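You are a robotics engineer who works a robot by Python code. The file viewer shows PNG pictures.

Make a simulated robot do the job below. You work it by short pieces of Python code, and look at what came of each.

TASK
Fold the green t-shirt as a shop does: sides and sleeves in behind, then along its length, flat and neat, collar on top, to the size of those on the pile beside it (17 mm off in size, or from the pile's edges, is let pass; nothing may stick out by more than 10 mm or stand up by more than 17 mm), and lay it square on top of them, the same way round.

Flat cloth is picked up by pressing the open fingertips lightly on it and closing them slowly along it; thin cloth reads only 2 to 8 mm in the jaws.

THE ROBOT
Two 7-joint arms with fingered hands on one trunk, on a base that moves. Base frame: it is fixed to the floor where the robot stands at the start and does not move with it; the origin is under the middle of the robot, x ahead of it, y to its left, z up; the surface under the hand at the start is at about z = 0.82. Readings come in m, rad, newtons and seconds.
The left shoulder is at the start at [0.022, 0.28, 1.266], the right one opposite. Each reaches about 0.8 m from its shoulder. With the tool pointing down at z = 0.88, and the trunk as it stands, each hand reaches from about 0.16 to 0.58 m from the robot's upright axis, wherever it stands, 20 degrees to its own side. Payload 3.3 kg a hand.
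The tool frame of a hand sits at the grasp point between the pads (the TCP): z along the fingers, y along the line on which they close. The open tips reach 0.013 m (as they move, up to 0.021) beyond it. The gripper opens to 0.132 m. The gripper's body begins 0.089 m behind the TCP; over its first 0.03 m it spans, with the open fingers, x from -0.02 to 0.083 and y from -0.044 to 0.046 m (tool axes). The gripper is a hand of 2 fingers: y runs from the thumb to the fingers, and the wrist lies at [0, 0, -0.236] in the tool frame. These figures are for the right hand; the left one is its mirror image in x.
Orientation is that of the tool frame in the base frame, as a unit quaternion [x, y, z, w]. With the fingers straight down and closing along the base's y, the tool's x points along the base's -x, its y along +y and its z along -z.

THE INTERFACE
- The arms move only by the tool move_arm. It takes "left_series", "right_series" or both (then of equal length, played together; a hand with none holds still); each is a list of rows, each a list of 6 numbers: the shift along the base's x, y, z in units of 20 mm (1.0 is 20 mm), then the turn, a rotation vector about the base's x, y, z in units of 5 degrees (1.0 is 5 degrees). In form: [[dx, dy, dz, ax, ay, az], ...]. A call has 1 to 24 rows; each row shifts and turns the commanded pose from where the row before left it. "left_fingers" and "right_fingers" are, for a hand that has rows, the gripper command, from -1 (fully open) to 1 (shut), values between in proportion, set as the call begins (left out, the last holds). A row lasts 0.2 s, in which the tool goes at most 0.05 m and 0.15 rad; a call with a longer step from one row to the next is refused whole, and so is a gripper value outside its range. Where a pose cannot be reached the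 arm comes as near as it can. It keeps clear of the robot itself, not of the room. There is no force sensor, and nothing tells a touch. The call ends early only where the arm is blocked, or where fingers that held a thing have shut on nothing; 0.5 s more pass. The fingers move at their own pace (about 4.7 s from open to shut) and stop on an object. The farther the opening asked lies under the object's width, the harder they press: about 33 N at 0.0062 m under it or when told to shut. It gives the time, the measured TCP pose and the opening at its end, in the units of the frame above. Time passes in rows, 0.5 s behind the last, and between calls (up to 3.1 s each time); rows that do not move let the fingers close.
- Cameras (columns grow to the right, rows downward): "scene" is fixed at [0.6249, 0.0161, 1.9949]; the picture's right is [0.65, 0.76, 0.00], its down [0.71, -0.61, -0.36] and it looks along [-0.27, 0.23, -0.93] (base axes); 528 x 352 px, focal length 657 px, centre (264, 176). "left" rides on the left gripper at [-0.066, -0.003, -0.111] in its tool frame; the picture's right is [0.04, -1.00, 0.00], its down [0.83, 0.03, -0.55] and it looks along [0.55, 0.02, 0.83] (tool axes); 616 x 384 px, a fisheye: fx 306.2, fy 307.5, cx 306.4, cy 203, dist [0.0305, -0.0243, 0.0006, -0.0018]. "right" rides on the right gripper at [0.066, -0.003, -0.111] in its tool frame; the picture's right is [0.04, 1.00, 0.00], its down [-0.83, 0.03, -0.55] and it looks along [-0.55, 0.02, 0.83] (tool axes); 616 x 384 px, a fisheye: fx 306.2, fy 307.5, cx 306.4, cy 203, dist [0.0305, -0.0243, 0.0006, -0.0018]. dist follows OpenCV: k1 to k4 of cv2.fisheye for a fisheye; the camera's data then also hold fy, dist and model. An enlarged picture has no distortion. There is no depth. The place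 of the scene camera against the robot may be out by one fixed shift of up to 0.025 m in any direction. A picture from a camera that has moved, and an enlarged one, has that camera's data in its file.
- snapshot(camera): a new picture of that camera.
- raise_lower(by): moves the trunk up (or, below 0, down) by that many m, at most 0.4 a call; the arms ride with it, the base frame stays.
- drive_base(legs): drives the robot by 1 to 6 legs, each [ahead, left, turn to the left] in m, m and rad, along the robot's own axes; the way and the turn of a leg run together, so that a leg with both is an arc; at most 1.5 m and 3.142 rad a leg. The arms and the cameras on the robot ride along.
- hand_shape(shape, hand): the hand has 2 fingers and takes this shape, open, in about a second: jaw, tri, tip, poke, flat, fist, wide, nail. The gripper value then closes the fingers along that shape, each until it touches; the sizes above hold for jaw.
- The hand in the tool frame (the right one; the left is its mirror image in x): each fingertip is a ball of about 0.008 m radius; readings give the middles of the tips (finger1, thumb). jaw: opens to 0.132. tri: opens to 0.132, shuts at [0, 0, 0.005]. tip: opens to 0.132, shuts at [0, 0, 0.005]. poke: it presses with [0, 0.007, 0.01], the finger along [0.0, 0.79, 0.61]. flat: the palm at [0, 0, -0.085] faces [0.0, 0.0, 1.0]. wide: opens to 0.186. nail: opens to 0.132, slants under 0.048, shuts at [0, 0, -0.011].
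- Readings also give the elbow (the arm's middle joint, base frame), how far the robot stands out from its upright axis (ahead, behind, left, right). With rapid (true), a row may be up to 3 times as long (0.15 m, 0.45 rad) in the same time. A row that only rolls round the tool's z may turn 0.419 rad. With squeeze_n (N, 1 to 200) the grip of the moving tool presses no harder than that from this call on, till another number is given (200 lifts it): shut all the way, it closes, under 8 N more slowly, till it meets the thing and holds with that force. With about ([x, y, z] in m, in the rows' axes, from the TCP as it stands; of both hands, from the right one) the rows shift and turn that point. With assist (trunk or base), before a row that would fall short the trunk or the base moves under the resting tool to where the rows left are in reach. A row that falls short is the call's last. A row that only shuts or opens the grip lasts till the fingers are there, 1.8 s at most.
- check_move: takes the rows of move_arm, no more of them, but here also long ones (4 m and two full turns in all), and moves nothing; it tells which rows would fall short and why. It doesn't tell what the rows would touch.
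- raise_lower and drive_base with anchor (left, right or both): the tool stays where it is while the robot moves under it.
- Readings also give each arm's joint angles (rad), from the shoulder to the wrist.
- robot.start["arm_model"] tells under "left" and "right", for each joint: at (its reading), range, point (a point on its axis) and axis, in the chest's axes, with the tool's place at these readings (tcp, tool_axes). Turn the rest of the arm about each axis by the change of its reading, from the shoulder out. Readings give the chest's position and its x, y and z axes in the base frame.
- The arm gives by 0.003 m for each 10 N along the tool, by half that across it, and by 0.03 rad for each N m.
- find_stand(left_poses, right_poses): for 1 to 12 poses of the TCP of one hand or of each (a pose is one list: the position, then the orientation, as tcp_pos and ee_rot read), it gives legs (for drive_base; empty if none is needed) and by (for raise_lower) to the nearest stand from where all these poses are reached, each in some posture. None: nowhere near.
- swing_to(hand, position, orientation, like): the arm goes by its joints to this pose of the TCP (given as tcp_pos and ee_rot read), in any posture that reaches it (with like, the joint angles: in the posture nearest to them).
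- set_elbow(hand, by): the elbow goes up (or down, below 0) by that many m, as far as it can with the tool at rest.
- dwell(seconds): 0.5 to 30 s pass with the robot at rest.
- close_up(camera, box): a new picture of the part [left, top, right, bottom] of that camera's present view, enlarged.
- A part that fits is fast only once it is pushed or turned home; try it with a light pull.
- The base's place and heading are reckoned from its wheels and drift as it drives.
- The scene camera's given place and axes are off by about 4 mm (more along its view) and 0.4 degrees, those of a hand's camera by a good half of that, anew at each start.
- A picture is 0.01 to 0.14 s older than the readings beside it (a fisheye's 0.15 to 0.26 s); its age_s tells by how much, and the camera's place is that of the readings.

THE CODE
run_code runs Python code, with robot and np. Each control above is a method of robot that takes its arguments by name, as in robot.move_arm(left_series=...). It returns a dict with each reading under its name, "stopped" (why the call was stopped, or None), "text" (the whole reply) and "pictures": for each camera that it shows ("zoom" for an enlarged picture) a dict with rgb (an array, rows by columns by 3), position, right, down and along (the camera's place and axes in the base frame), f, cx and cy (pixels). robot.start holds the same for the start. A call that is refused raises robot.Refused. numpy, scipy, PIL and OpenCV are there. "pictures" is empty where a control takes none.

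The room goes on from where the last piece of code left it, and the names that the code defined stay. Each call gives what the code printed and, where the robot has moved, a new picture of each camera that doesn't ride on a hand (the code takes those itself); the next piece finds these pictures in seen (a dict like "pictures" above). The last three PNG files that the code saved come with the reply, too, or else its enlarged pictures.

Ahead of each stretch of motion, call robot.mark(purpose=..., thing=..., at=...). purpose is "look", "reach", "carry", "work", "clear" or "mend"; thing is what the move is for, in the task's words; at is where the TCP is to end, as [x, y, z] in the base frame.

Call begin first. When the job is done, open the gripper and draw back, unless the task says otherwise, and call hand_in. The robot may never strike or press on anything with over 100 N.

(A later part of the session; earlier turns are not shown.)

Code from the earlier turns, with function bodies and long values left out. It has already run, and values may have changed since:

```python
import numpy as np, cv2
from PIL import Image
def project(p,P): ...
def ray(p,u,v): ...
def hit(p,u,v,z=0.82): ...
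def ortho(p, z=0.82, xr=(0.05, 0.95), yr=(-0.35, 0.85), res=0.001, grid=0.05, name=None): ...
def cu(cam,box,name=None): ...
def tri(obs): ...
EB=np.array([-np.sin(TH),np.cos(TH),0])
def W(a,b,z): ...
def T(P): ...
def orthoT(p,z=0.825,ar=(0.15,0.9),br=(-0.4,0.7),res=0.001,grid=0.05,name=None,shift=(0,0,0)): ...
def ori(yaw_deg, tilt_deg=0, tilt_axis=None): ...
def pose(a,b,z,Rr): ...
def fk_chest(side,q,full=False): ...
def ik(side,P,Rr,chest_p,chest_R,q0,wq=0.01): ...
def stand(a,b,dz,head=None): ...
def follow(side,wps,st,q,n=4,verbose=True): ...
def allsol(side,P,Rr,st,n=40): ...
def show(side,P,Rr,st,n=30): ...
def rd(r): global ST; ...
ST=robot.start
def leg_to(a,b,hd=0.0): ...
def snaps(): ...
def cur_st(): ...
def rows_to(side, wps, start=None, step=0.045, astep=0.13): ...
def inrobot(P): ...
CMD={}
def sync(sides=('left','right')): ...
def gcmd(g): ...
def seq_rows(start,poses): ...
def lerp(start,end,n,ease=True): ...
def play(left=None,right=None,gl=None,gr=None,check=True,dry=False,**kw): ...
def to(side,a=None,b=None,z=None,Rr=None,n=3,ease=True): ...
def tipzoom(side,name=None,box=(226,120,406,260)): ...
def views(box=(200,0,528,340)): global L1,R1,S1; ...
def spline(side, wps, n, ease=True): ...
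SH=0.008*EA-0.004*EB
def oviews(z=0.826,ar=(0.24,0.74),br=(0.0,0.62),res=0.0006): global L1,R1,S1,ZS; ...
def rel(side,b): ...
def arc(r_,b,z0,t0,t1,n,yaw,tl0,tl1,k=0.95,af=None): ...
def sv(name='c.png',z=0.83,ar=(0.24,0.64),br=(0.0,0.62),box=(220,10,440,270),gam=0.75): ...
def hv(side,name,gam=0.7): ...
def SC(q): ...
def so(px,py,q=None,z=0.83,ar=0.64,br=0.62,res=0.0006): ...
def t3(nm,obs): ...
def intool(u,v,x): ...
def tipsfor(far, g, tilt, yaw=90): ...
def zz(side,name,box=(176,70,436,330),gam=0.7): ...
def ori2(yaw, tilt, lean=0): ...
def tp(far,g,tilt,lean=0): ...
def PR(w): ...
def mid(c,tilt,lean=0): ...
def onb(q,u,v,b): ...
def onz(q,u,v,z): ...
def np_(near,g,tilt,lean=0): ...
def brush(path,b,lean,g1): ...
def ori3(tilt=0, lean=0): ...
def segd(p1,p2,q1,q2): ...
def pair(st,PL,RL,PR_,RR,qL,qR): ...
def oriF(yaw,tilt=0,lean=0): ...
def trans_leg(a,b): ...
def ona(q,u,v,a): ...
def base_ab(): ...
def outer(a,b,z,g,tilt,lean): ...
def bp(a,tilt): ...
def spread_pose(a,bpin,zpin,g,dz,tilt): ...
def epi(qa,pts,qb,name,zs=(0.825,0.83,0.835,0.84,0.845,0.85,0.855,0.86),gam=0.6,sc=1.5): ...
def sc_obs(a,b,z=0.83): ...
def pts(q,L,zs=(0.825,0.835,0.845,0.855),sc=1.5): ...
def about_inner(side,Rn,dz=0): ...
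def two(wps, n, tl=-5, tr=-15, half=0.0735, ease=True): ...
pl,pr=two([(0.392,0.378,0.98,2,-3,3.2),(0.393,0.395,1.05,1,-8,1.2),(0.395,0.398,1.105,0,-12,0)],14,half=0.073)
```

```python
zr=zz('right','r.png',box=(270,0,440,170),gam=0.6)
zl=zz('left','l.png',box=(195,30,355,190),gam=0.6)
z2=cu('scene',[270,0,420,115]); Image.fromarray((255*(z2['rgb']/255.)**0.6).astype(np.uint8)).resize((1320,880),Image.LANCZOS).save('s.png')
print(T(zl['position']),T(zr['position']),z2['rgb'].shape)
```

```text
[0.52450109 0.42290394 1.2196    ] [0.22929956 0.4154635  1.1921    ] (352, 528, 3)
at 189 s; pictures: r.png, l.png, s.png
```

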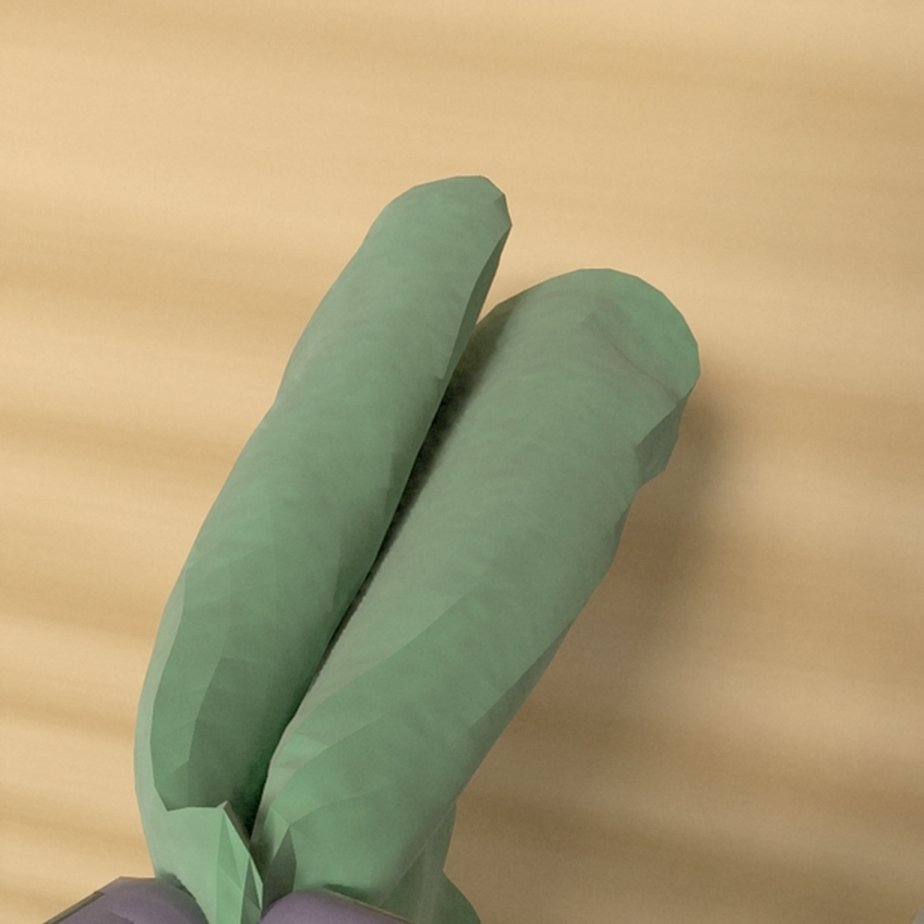

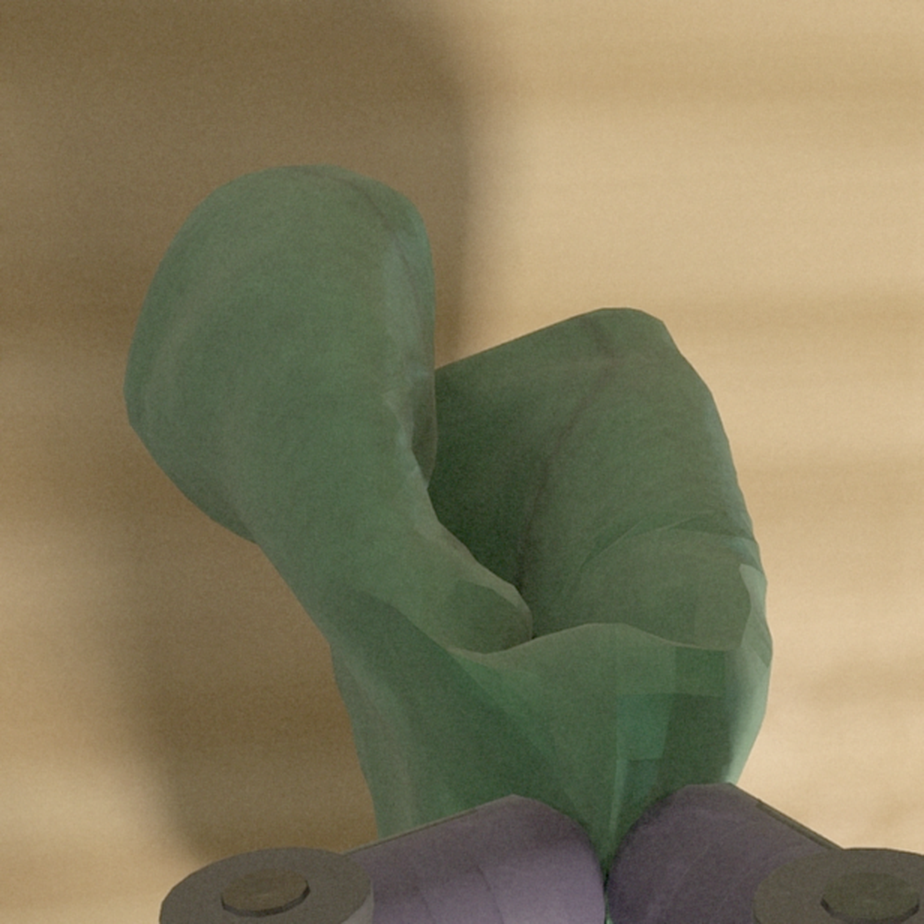

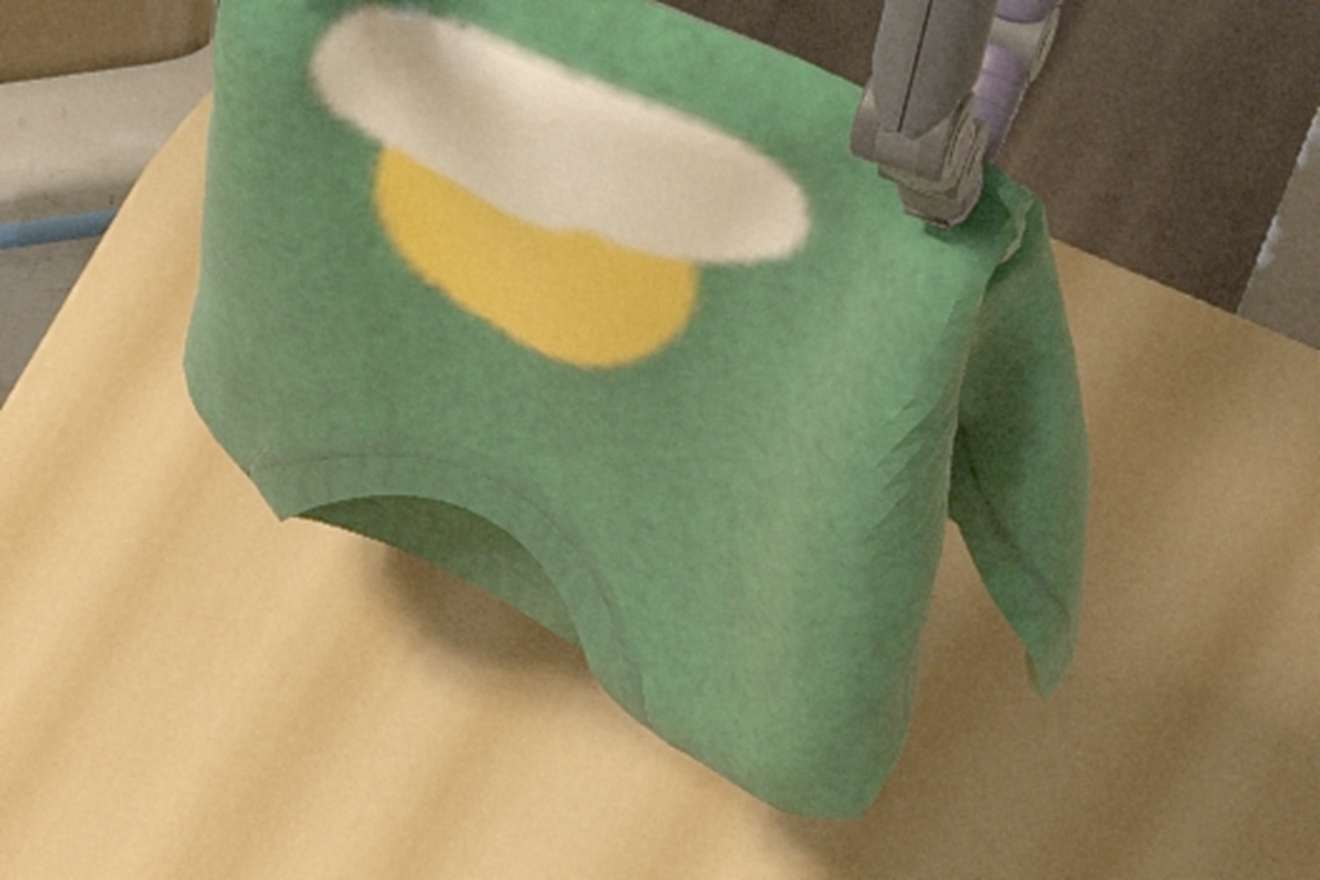

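```python
print(SH)
S2=dict(z2); S2['position']=np.asarray(z2['position'])-np.asarray(SH)-0.007*EB
def show_epi(qa,ptsa,sca,qb,scb,name,zs):
    im=np.array(Image.fromarray((255*(qb['rgb']/255.)**0.6).astype(np.uint8)).resize((int(qb['rgb'].shape[1]*scb),int(qb['rgb'].shape[0]*scb)),Image.LANCZOS))
    cols=[(255,0,0),(255,255,0),(0,255,255),(255,0,255),(255,255,255),(255,128,0),(0,0,255)]
    for i,(u,v) in enumerate(ptsa):
        print(i,[(z,T(hit(qa,u/sca,v/sca,z))[:2].round(3).tolist()) for z in zs[::2]])
        for z in zs:
            uv=project(qb,np.array([hit(qa,u/sca,v/sca,z)]))[0]*scb
            cv2.circle(im,(int(uv[0]),int(uv[1])),5 if abs(z-0.9)<1e-6 else 3,cols[i%7],-1)
    Image.fromarray(im).save(name)
zs=np.round(np.arange(0.86,0.941,0.01),3).tolist()
P=[(1047,697),(850,818),(630,705),(283,520),(190,390),(950,520)]
show_epi(S2,P,2.5,zl,1.5,'l.png',zs); show_epi(S2,P,2.5,zr,1.5,'r.png',zs)
print(T(hit(S2,940/2.5,222/2.5,1.097)))
```

```text
[ 0.0089195  -0.00066519  0.        ]
0 [(0.86, [0.525, 0.439]), (0.88, [0.526, 0.427]), (0.9, [0.526, 0.416]), (0.92, [0.527, 0.404]), (0.94, [0.528, 0.392])]
1 [(0.86, [0.494, 0.385]), (0.88, [0.495, 0.374]), (0.9, [0.497, 0.363]), (0.92, [0.498, 0.352]), (0.94, [0.5, 0.342])]
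2 [(0.86, [0.431, 0.389]), (0.88, [0.434, 0.378]), (0.9, [0.436, 0.367]), (0.92, [0.439, 0.356]), (0.94, [0.441, 0.345])]
3 [(0.86, [0.329, 0.397]), (0.88, [0.333, 0.386]), (0.9, [0.337, 0.375]), (0.92, [0.342, 0.364]), (0.94, [0.346, 0.353])]
4 [(0.86, [0.29, 0.421]), (0.88, [0.295, 0.409]), (0.9, [0.3, 0.398]), (0.92, [0.305, 0.387]), (0.94, [0.31, 0.375])]
5 [(0.86, [0.482, 0.475]), (0.88, [0.484, 0.463]), (0.9, [0.485, 0.451]), (0.92, [0.487, 0.438]), (0.94, [0.489, 0.426])]
0 [(0.86, [0.525, 0.439]), (0.88, [0.526, 0.427]), (0.9, [0.526, 0.416]), (0.92, [0.527, 0.404]), (0.94, [0.528, 0.392])]
1 [(0.86, [0.494, 0.385]), (0.88, [0.495, 0.374]), (0.9, [0.497, 0.363]), (0.92, [0.498, 0.352]), (0.94, [0.5, 0.342])]
2 [(0.86, [0.431, 0.389]), (0.88, [0.434, 0.378]), (0.9, [0.436, 0.367]), (0.92, [0.439, 0.356]), (0.94, [0.441, 0.345])]
3 [(0.86, [0.329, 0.397]), (0.88, [0.333, 0.386]), (0.9, [0.337, 0.375]), (0.92, [0.342, 0.364]), (0.94, [0.346, 0.353])]
4 [(0.86, [0.29, 0.421]), (0.88, [0.295, 0.409]), (0.9, [0.3, 0.398]), (0.92, [0.305, 0.387]), (0.94, [0.31, 0.375])]
5 [(0.86, [0.482, 0.475]), (0.88, [0.484, 0.463]), (0.9, [0.485, 0.451]), (0.92, [0.487, 0.438]), (0.94, [0.489, 0.426])]
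[0.47154181 0.39379985 1.097     ]
at 189 s; pictures: l.png, r.png
```

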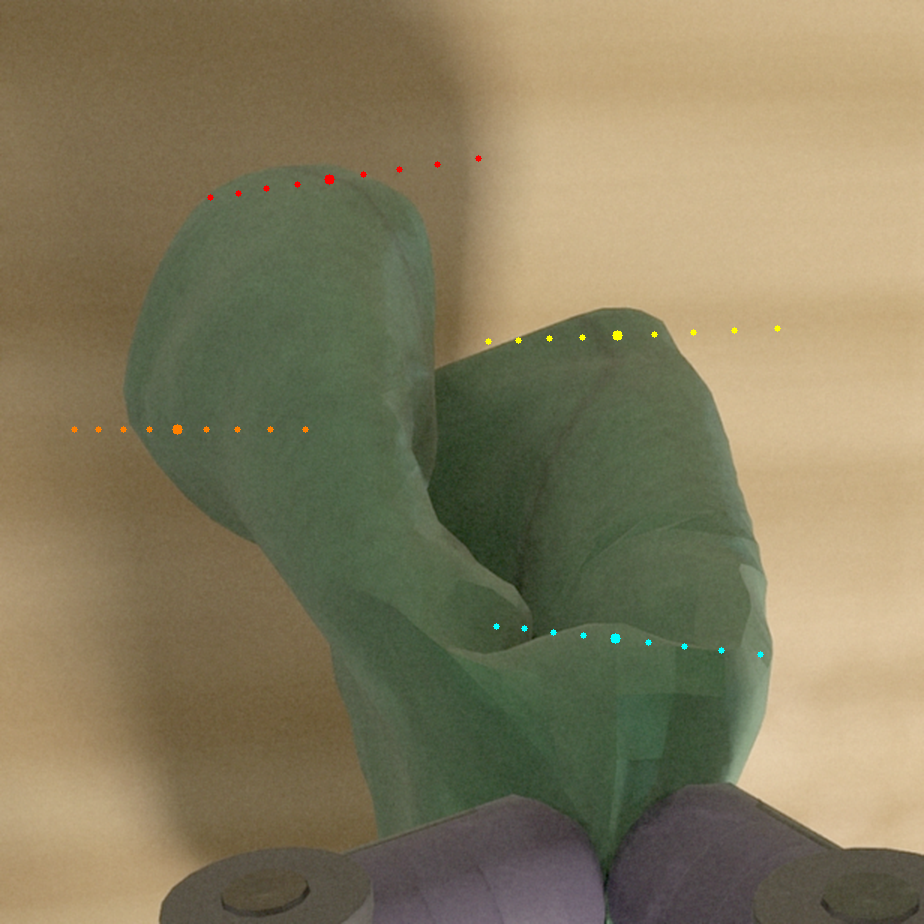

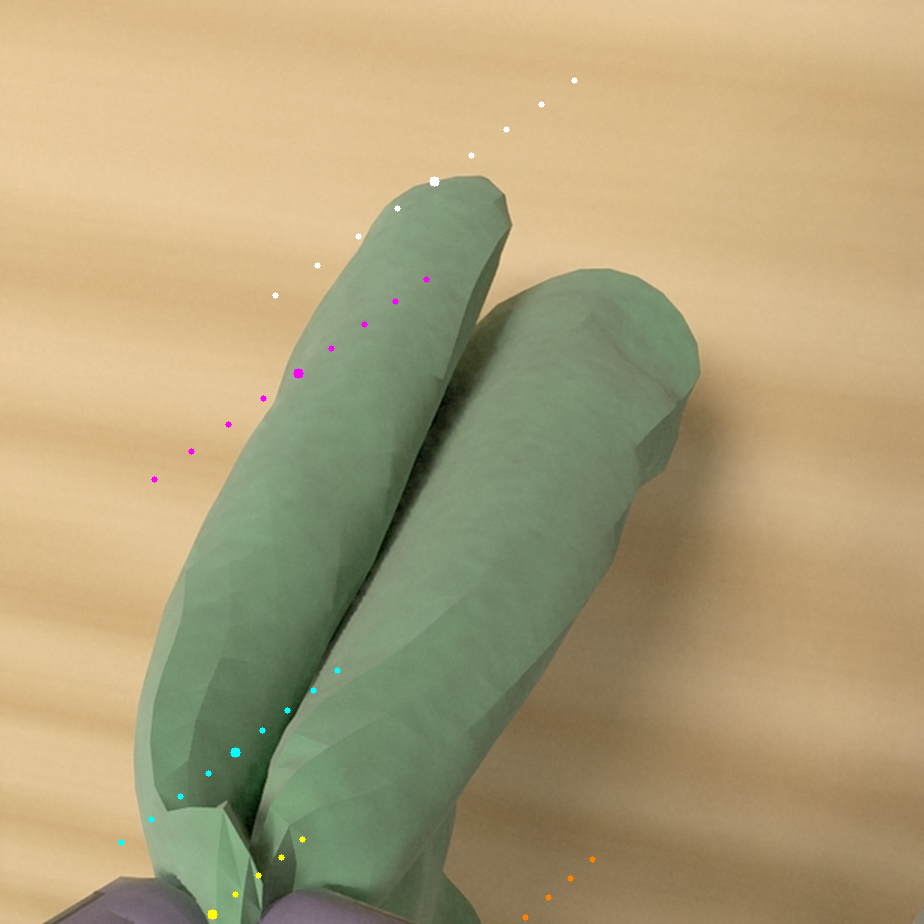

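```python
print(ST['text'][:1500])
for b0,ln,z0 in [(0.555,15,1.06),(0.56,20,1.06),(0.54,15,1.06),(0.52,10,1.06)]:
    wps=[(0.393,0.48,1.095,0,0.45*ln),(0.392,b0,z0+0.012,0,ln)]
    pl,pr=two(wps,8,half=0.073); print(b0,ln); play(left=pl,right=pr,dry=True)
```

```text
clock: 188.5
left_tcp_pos: [0.2816, 0.5493, 1.104]
left_ee_rot: [-0.195, 0.974, -0.094, 0.065]
left_finger_gap: 0.0065
left_shape: jaw
left_fingertips: [[-0.0001, 0.0119, 0.0033], [-0.0003, -0.0033, 0.0026]]
left_joint angles: [2.351, 0.271, -2.021, 1.567, -1.225, 0.525, -0.902]
left_elbow: [0.185, 0.806, 1.4]
right_tcp_pos: [0.1472, 0.4909, 1.1033]
right_ee_rot: [-0.204, 0.965, -0.078, 0.148]
right_finger_gap: 0.0005
right_shape: jaw
right_fingertips: [[-0.0001, 0.0135, 0.0053], [0.0001, -0.0037, 0.0052]]
right_joint angles: [2.377, -0.232, -1.749, 1.487, -1.22, 0.449, 0.824]
right_elbow: [-0.105, 0.374, 1.403]
left joints allow a turn about the tool's z of: [2.269, -4.014]
right joints allow a turn about the tool's z of: [2.269, -3.491]
trunk travel left (down, up): [-0.492, 0.269]
robot x, y, heading: [-0.1971, 0.6485, -0.557]
stands out: [0.5, 0.3, 0.4, 0.34]
chest position: [-0.1884, 0.6476, 1.2103]
chest axes: [[0.8484, -0.5288, -0.025], [0.5289, 0.8487, -0.0011], [0.0218, -0.0123, 0.9997]]
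0.555 15
every row is in reach
left fingertips at the last pose, as now bent (base frame): [[0.215, 0.704, 1.072], [0.22, 0.69, 1.068]]
right fingertips at the last pose, as now bent (base frame): [[0.081, 0.648, 1.07], [0.087, 0.633, 1.066]]
0.56 20
every row is in reach
left fingertips at the last pose, as now bent (base frame): [[0.213, 0.709, 1.073], [0.218, 0.695, 1.068]]
right fingertips at the last pose, as now bent (base frame): [[0.079, 0.653, 1.071], [0.085, 0.638, 1.065]]
0.54 15
every row is in reach
left fingertips at the last pose, as now bent (base frame): [[0.22, 0.69, 1.072], [0.226, 0.676, 1.068]]
right fingertips at the last pose, as now bent (base frame): [[0.087, 0.634, 1.07], [0.093, 0.619, 1.065]]
0.52 10
every row is in reach
left fingertips at the last pose, as now bent (base frame): [[0.228, 0.671, 1.071], [0.234, 0.657, 1.068]]
right fingertips at the last pose, as now bent (base frame): [[0.094, 0.615, 1.068], [0.1, 0.6, 1.066]]
at 189 s; pictures: scene
```

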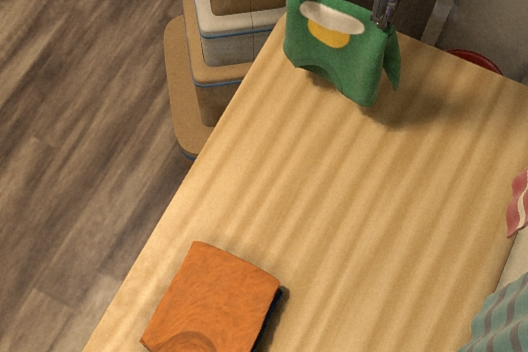

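```python
robot.mark(purpose='mend',thing='green t-shirt (lay it back on the table: its far side rolled open)',at=W(0.465,0.305,0.846).tolist())
A=[(0.393,0.48,1.10,0,5),(0.392,0.565,1.068,0,18)]
B=[(0.392,0.55,1.05,0,17),(0.392,0.52,1.036,0,14),(0.392,0.48,1.011,0,10),(0.392,0.43,0.966,0,4)]
C=[(0.392,0.37,0.906,0,-3),(0.392,0.305,0.847,0,-9)]
pl,pr=two(A+B+C,24,half=0.073); play(left=pl,right=pr,dry=True)
pl,pr=two(A,11,half=0.073); r=play(left=pl+[pl[-1]]*2,right=pr+[pr[-1]]*2)
if r:
    pl,pr=two(B,11,half=0.073); r=play(left=pl,right=pr)
    ql=hv('left','l.png'); qr=hv('right','r.png'); z2=zz('scene','s.png',box=(240,0,420,140),gam=0.7)
```

```text
every row is in reach
left fingertips at the last pose, as now bent (base frame): [[0.31, 0.472, 0.841], [0.316, 0.457, 0.844]]
right fingertips at the last pose, as now bent (base frame): [[0.176, 0.415, 0.839], [0.183, 0.399, 0.842]]
left abz [0.4656 0.566  1.0671] gap 0.0067 z-> [ 0.08  0.3  -0.95] y-> [0.   0.95 0.3 ] q [ 2.49  0.22 -2.3   1.87 -1.26  0.86 -0.92] elbow [0.46 0.69 1.42]
right abz [0.3197 0.5655 1.0667] gap 0.0007 z-> [ 0.26  0.3  -0.92] y-> [-0.    0.95  0.31] q [ 2.08 -0.23 -1.49  1.61 -1.07  0.4   1.16] elbow [0.07 0.35 1.34]
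base [0.0637 0.6748] head -54.21 chest [0.072 0.671 1.21 ] t 193.0
  left meas-cmd [ 0.0006  0.001  -0.0009] tips [[0.466, 0.5788, 1.0684], [0.4661, 0.5636, 1.0637]] tool [[-0.0002, 0.0126, 0.0027], [-0.0003, -0.0033, 0.0026]]
  right meas-cmd [ 0.0007  0.0005 -0.0013] tips [[0.3211, 0.5799, 1.066], [0.3205, 0.5623, 1.0616]] tool [[-0.0001, 0.0135, 0.0053], [0.0002, -0.0046, 0.004]]
left abz [0.465  0.4313 0.9648] gap 0.0067 z-> [ 0.09  0.07 -0.99] y-> [0.   1.   0.07] q [ 2.13  0.09 -2.26  1.52 -1.09  0.53 -0.85] elbow [0.46 0.61 1.34]
right abz [0.3198 0.4299 0.9647] gap 0.0007 z-> [ 0.26  0.06 -0.96] y-> [-0.    1.    0.07] q [ 1.96 -0.14 -1.81  1.62 -1.03  0.19  0.89] elbow [0.06 0.32 1.31]
base [0.0637 0.6748] head -54.21 chest [0.071 0.67  1.21 ] t 196.3
  left meas-cmd [ 0.      0.0013 -0.0012] tips [[0.4655, 0.444, 0.963], [0.4656, 0.4282, 0.962]] tool [[-0.0002, 0.0126, 0.0027], [-0.0003, -0.0033, 0.0026]]
  right meas-cmd [ 0.0008 -0.0001 -0.0013] tips [[0.3213, 0.4437, 0.9605], [0.3207, 0.4256, 0.9605]] tool [[-0.0001, 0.0135, 0.0053], [0.0002, -0.0046, 0.004]]
at 196 s; pictures: scene, l.png, r.png, s.png
```

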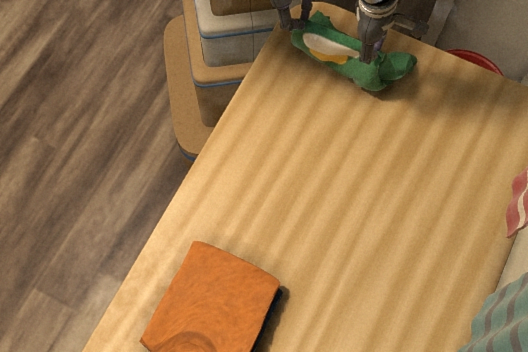

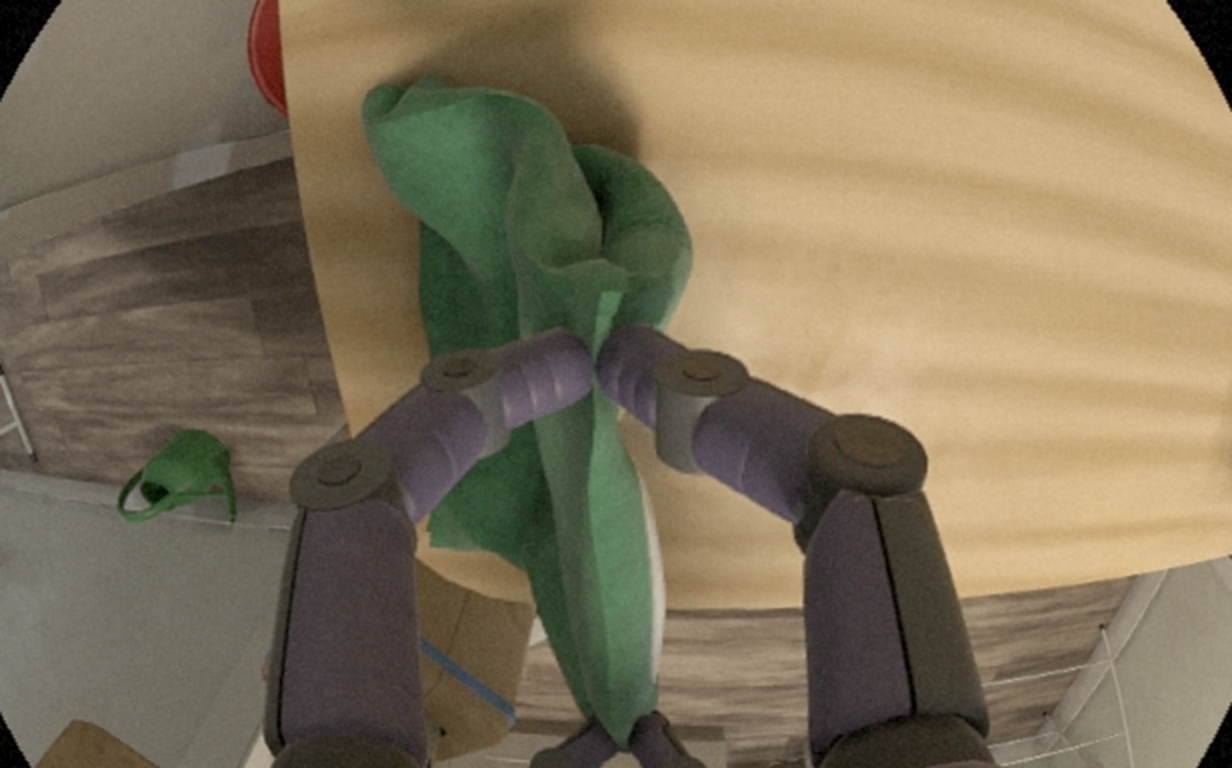

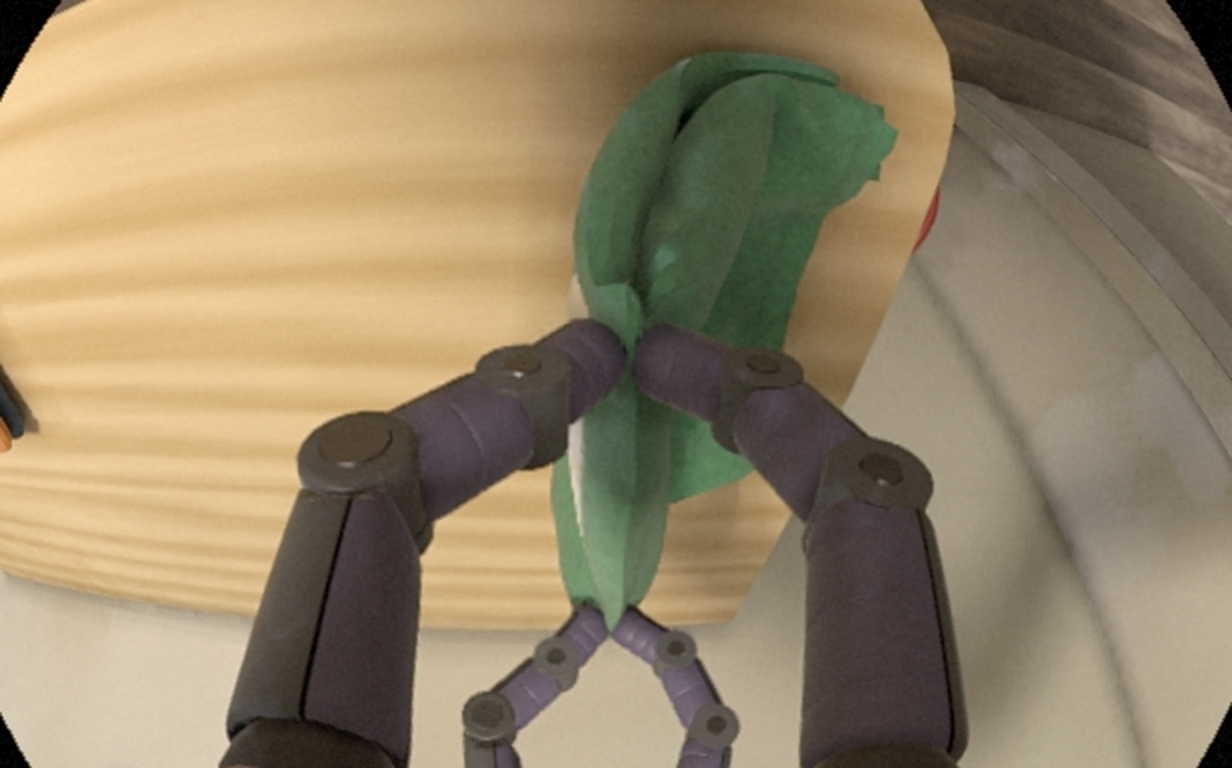

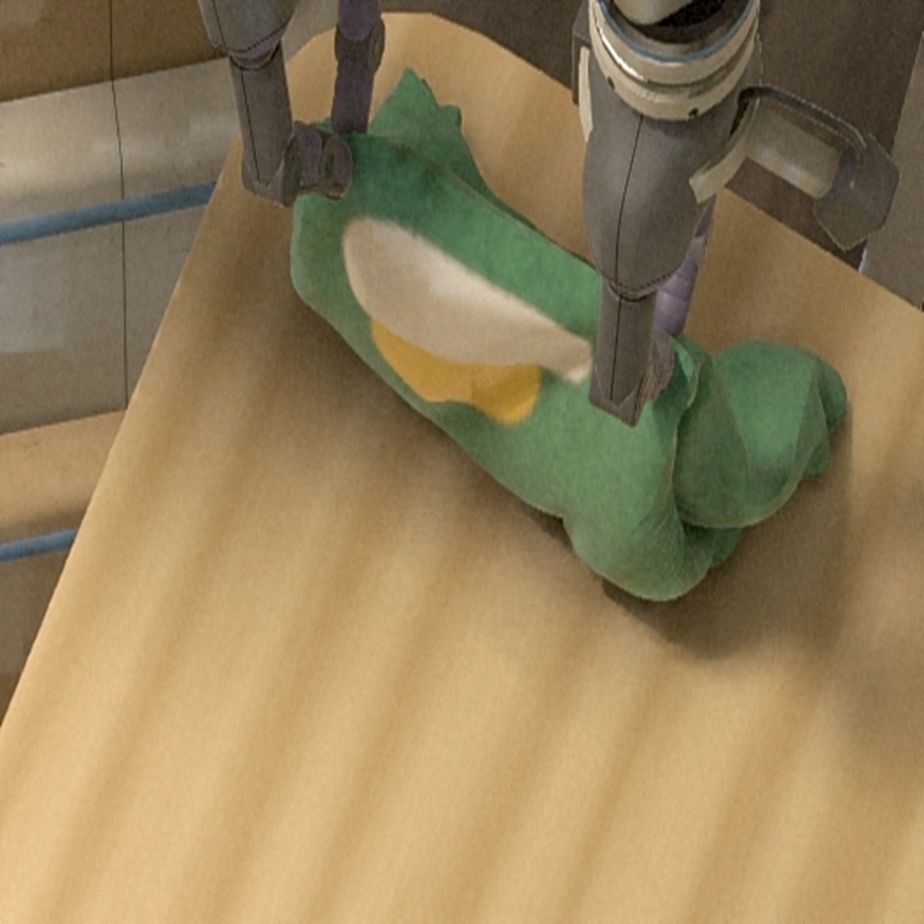

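```python
C=[(0.392,0.37,0.922,0,-3),(0.392,0.318,0.874,0,-9),(0.392,0.295,0.847,0,-12)]
pl,pr=two(C,11,half=0.073); r=play(left=pl,right=pr)
if r:
    ql=hv('left','l.png'); qr=hv('right','r.png'); qs=sv('c.png',z=0.83,ar=(0.24,0.60),br=(0.22,0.62))
```

```text
left abz [0.4652 0.296  0.8465] gap 0.0067 z-> [ 0.09 -0.21 -0.97] y-> [-0.    0.98 -0.21] q [ 1.66 -0.09 -2.19  0.89 -0.94  0.26 -1.07] elbow [0.44 0.56 1.21]
right abz [0.3192 0.295  0.846 ] gap 0.0007 z-> [ 0.26 -0.21 -0.94] y-> [-0.    0.98 -0.21] q [ 1.72 -0.14 -2.12  1.38 -0.93 -0.1   0.58] elbow [0.07 0.3  1.23]
base [0.0637 0.6748] head -54.21 chest [0.071 0.669 1.211] t 199.3
  left meas-cmd [ 0.0002  0.001  -0.0005] tips [[0.4656, 0.3078, 0.8412], [0.4658, 0.2922, 0.8447]] tool [[-0.0002, 0.0126, 0.0027], [-0.0003, -0.0033, 0.0026]]
  right meas-cmd [ 0.0002  0.     -0.001 ] tips [[0.3207, 0.3071, 0.8381], [0.3201, 0.2897, 0.8432]] tool [[-0.0001, 0.0135, 0.0053], [0.0002, -0.0046, 0.004]]
at 200 s; pictures: scene, l.png, r.png, c.png
```

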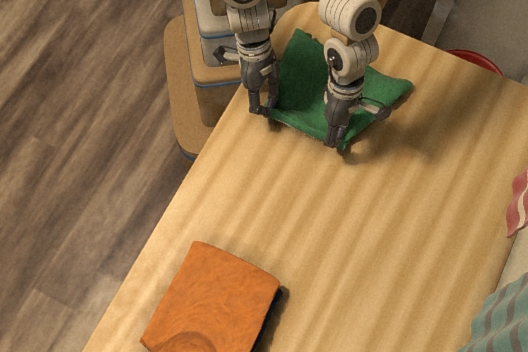

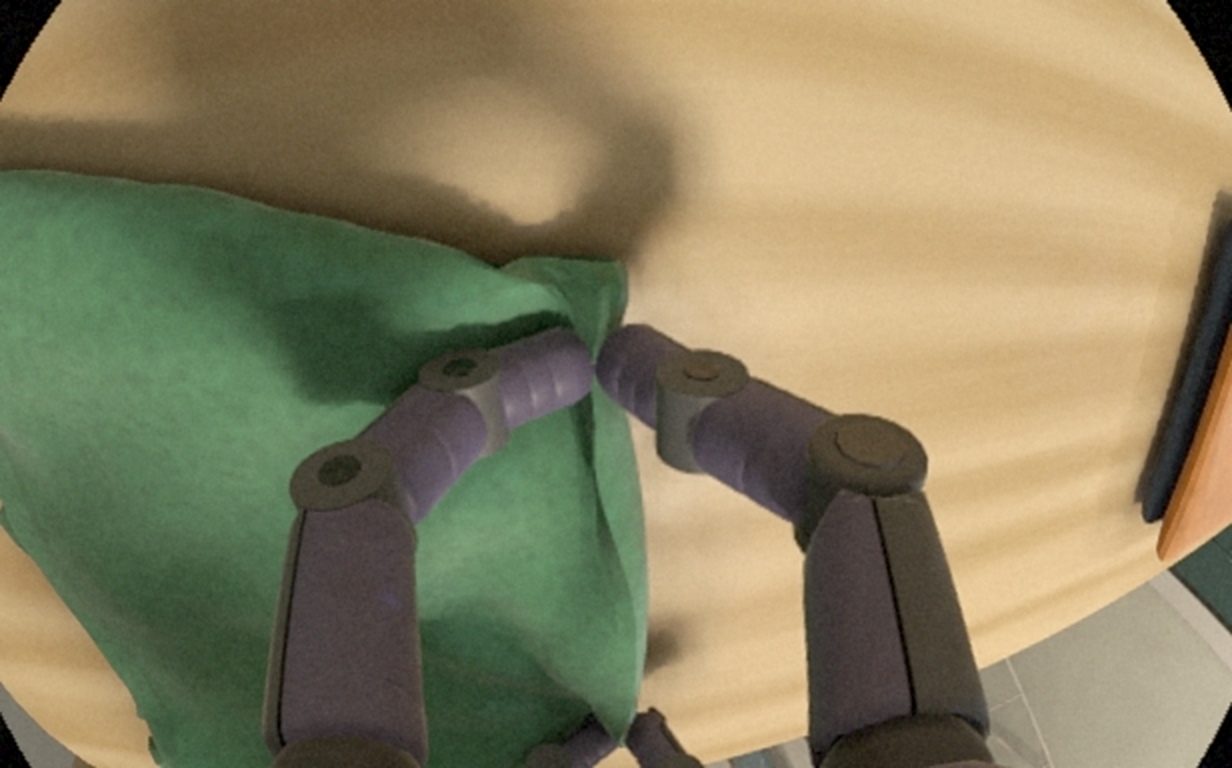

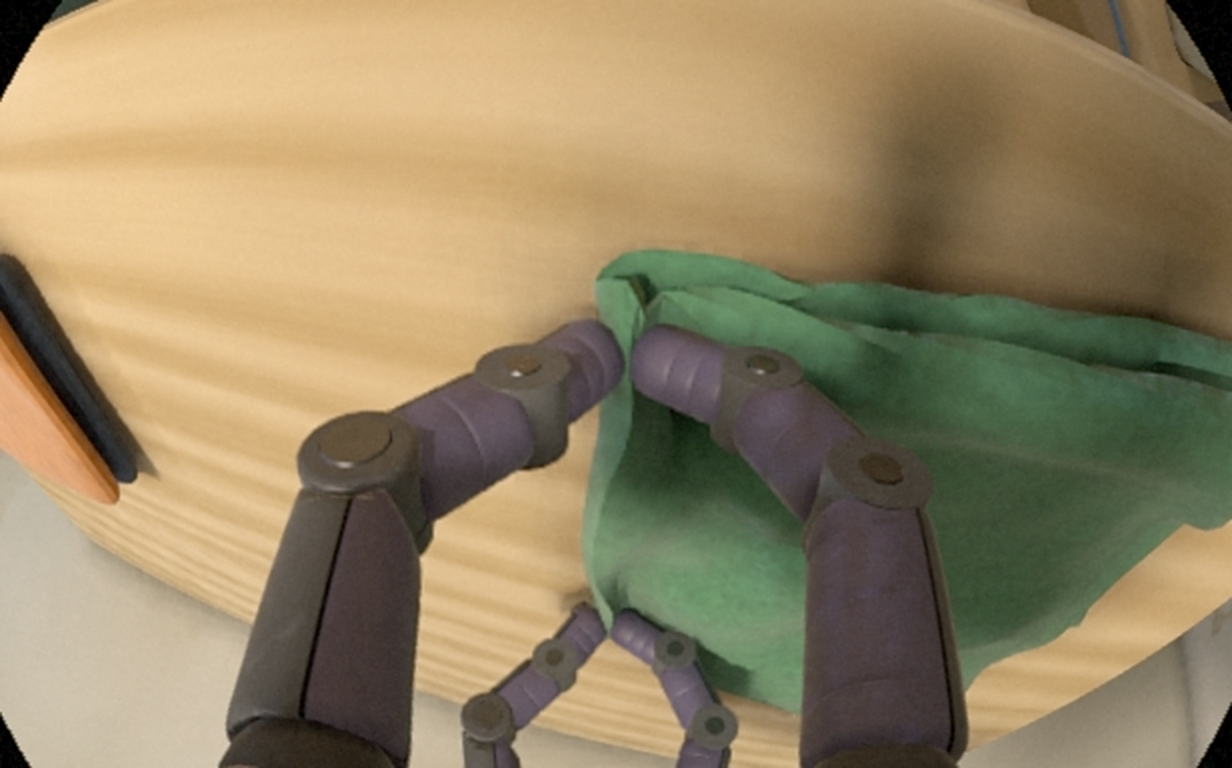

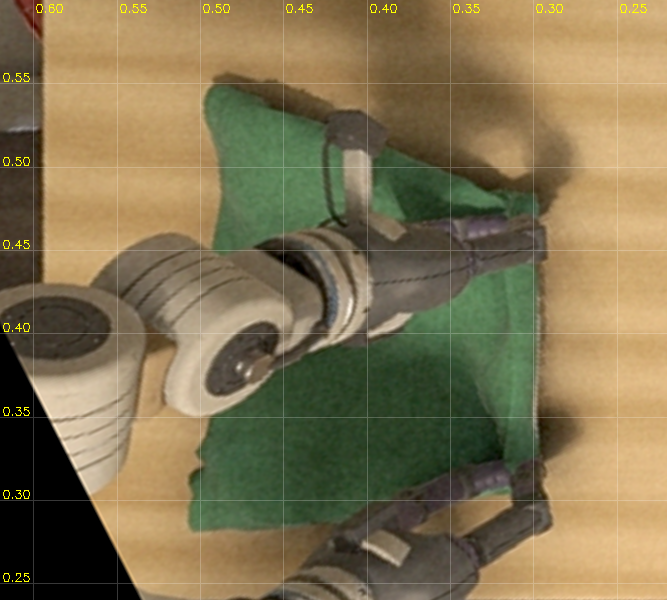

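```python
robot.mark(purpose='mend',thing='green t-shirt (let go of the fold, go to the hem)',at=W(0.50,0.47,0.91).tolist())
hold=lambda s,n:[CMD[s]]*n
up=lambda s,d,n:[(CMD[s][0]+np.array([0,0,d*(k+1)/n]),CMD[s][1]) for k in range(n)]
r=play(left=up('left',0.004,7),right=up('right',0.004,7),gl=0.042,gr=0.042)
pl=spline('left',[(0.466,0.30,0.885,oriF(0,-5,-10)),(0.48,0.38,0.915,oriF(0,-5,-4)),(0.50,0.47,0.915,oriF(0,-5,2))],12)
pr=spline('right',[(0.319,0.30,0.885,oriF(0,-15,-10)),(0.314,0.38,0.915,oriF(0,-15,-4)),(0.31,0.47,0.915,oriF(0,-15,2))],12)
r=play(left=pl,right=pr)
ql=hv('left','l.png'); qr=hv('right','r.png'); qs=sv('c.png',z=0.83,ar=(0.24,0.60),br=(0.22,0.62))
```

```text
left abz [0.465  0.2966 0.8504] gap 0.0422 z-> [ 0.09 -0.21 -0.97] y-> [-0.    0.98 -0.21] q [ 1.67 -0.08 -2.19  0.9  -0.94  0.25 -1.06] elbow [0.44 0.56 1.22]
right abz [0.3192 0.2948 0.8498] gap 0.0415 z-> [ 0.26 -0.21 -0.94] y-> [-0.    0.98 -0.21] q [ 1.73 -0.14 -2.12  1.39 -0.94 -0.1   0.58] elbow [0.07 0.3  1.24]
base [0.0637 0.6748] head -54.21 chest [0.071 0.669 1.211] t 202.2
  left meas-cmd [ 0.      0.0016 -0.0006] tips [[0.4654, 0.3261, 0.8378], [0.4657, 0.2657, 0.8527]] tool [[0.0001, 0.0315, 0.0061], [-0.0002, -0.0307, 0.0043]]
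  right meas-cmd [ 0.0002 -0.0002 -0.0012] tips [[0.3207, 0.3238, 0.8378], [0.3203, 0.2648, 0.8522]] tool [[0.0, 0.0309, 0.0057], [0.0001, -0.0298, 0.0042]]
left abz [0.5004 0.4722 0.9144] gap 0.0425 z-> [ 0.09  0.03 -1.  ] y-> [0.   1.   0.03] q [ 1.92  0.36 -2.08  1.66 -1.24  0.22 -0.94] elbow [0.53 0.65 1.29]
right abz [0.3107 0.4701 0.9143] gap 0.0432 z-> [ 0.26  0.03 -0.97] y-> [0.   1.   0.03] q [ 1.83 -0.25 -1.82  1.67 -1.08 -0.    1.  ] elbow [0.09 0.33 1.27]
base [0.0637 0.6748] head -54.21 chest [0.072 0.67  1.211] t 205.8
  left meas-cmd [ 0.0004  0.0022 -0.0006] tips [[0.5013, 0.502, 0.91], [0.5009, 0.4417, 0.9091]] tool [[-0.0003, 0.0296, 0.0054], [-0.0002, -0.0307, 0.0043]]
  right meas-cmd [ 0.0007  0.0001 -0.0007] tips [[0.3117, 0.4995, 0.9099], [0.3116, 0.4404, 0.9094]] tool [[0.0005, 0.0293, 0.0052], [0.0001, -0.0298, 0.0042]]
at 206 s; pictures: scene, l.png, r.png, c.png
```

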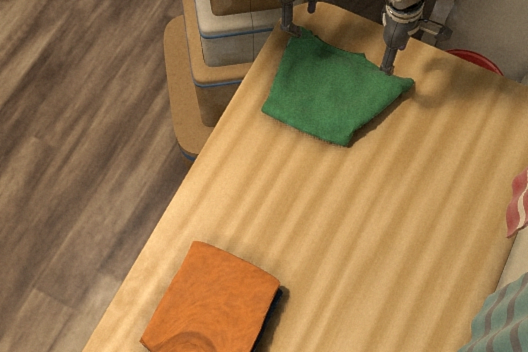

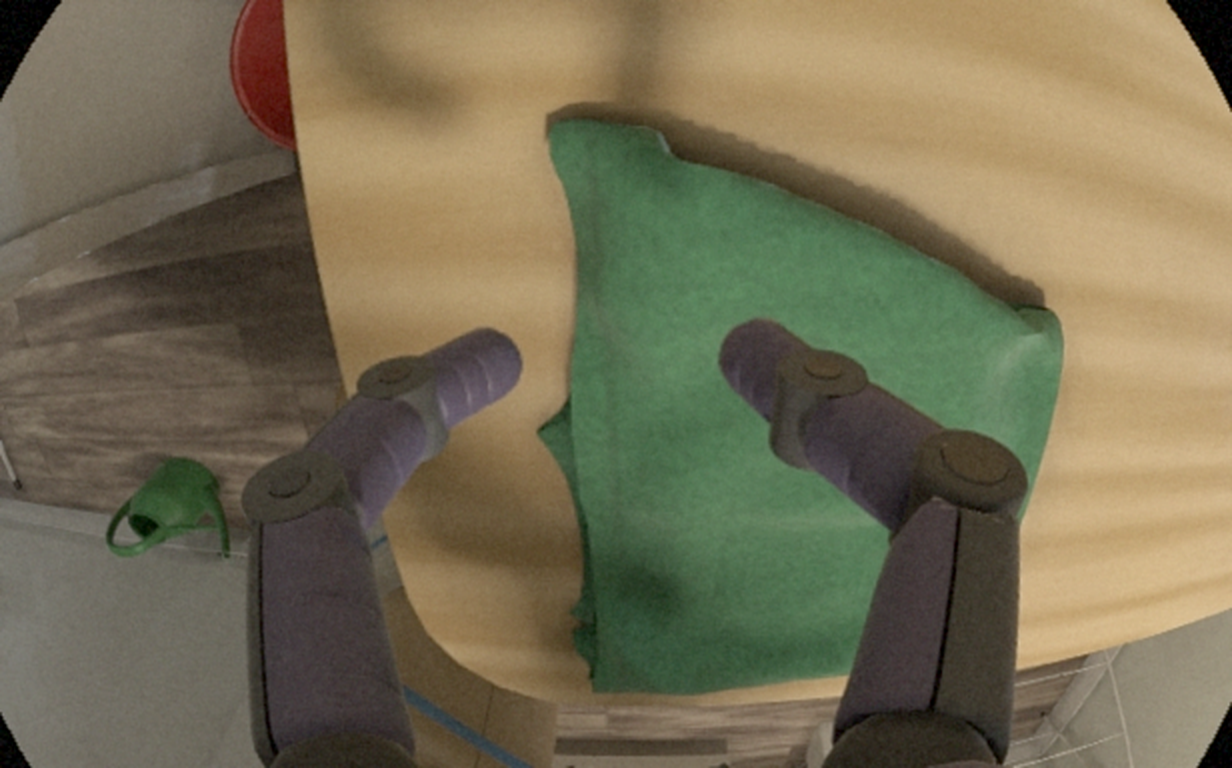

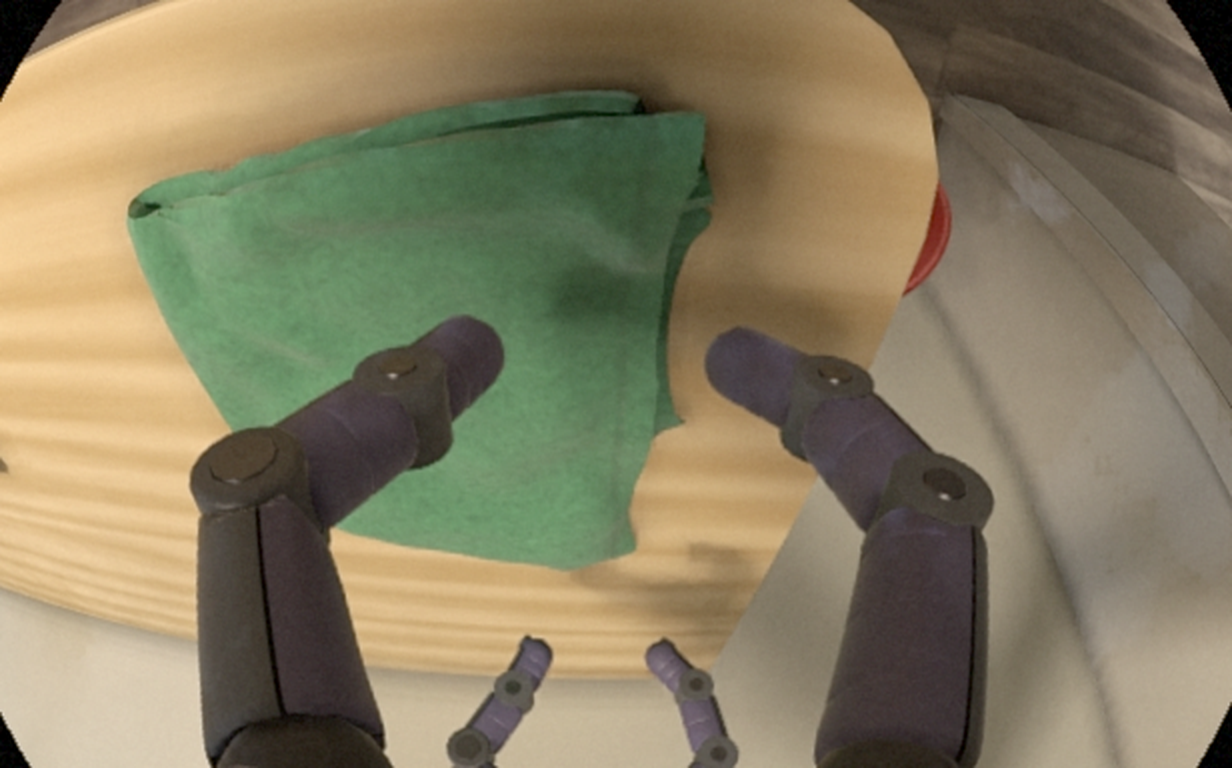

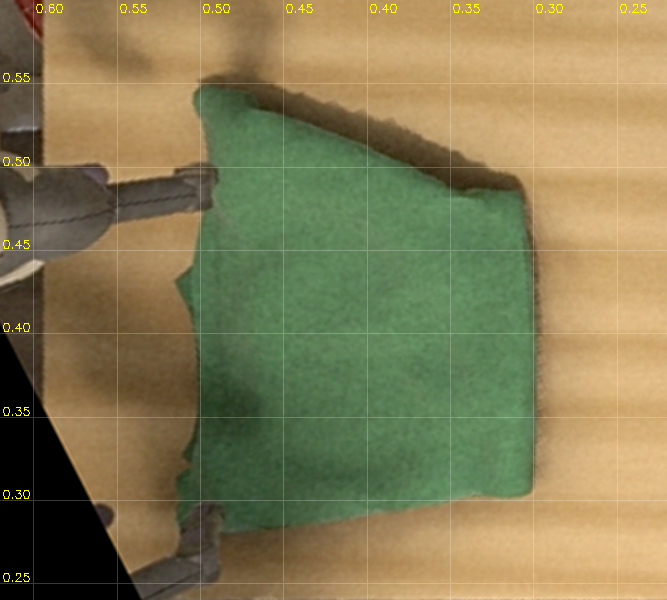

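```python
zr=zz('right','r.png',box=(260,20,390,150),gam=0.6)
zl=zz('left','l.png',box=(240,30,390,180),gam=0.6)
zl2=zz('left','l2.png',box=(240,230,360,360),gam=0.6)
print(T(zl['position']),T(zr['position']))
```

```text
[0.55603755 0.46606528 1.031     ] [0.21757295 0.46566805 1.0041    ]
at 206 s; pictures: r.png, l.png, l2.png
```

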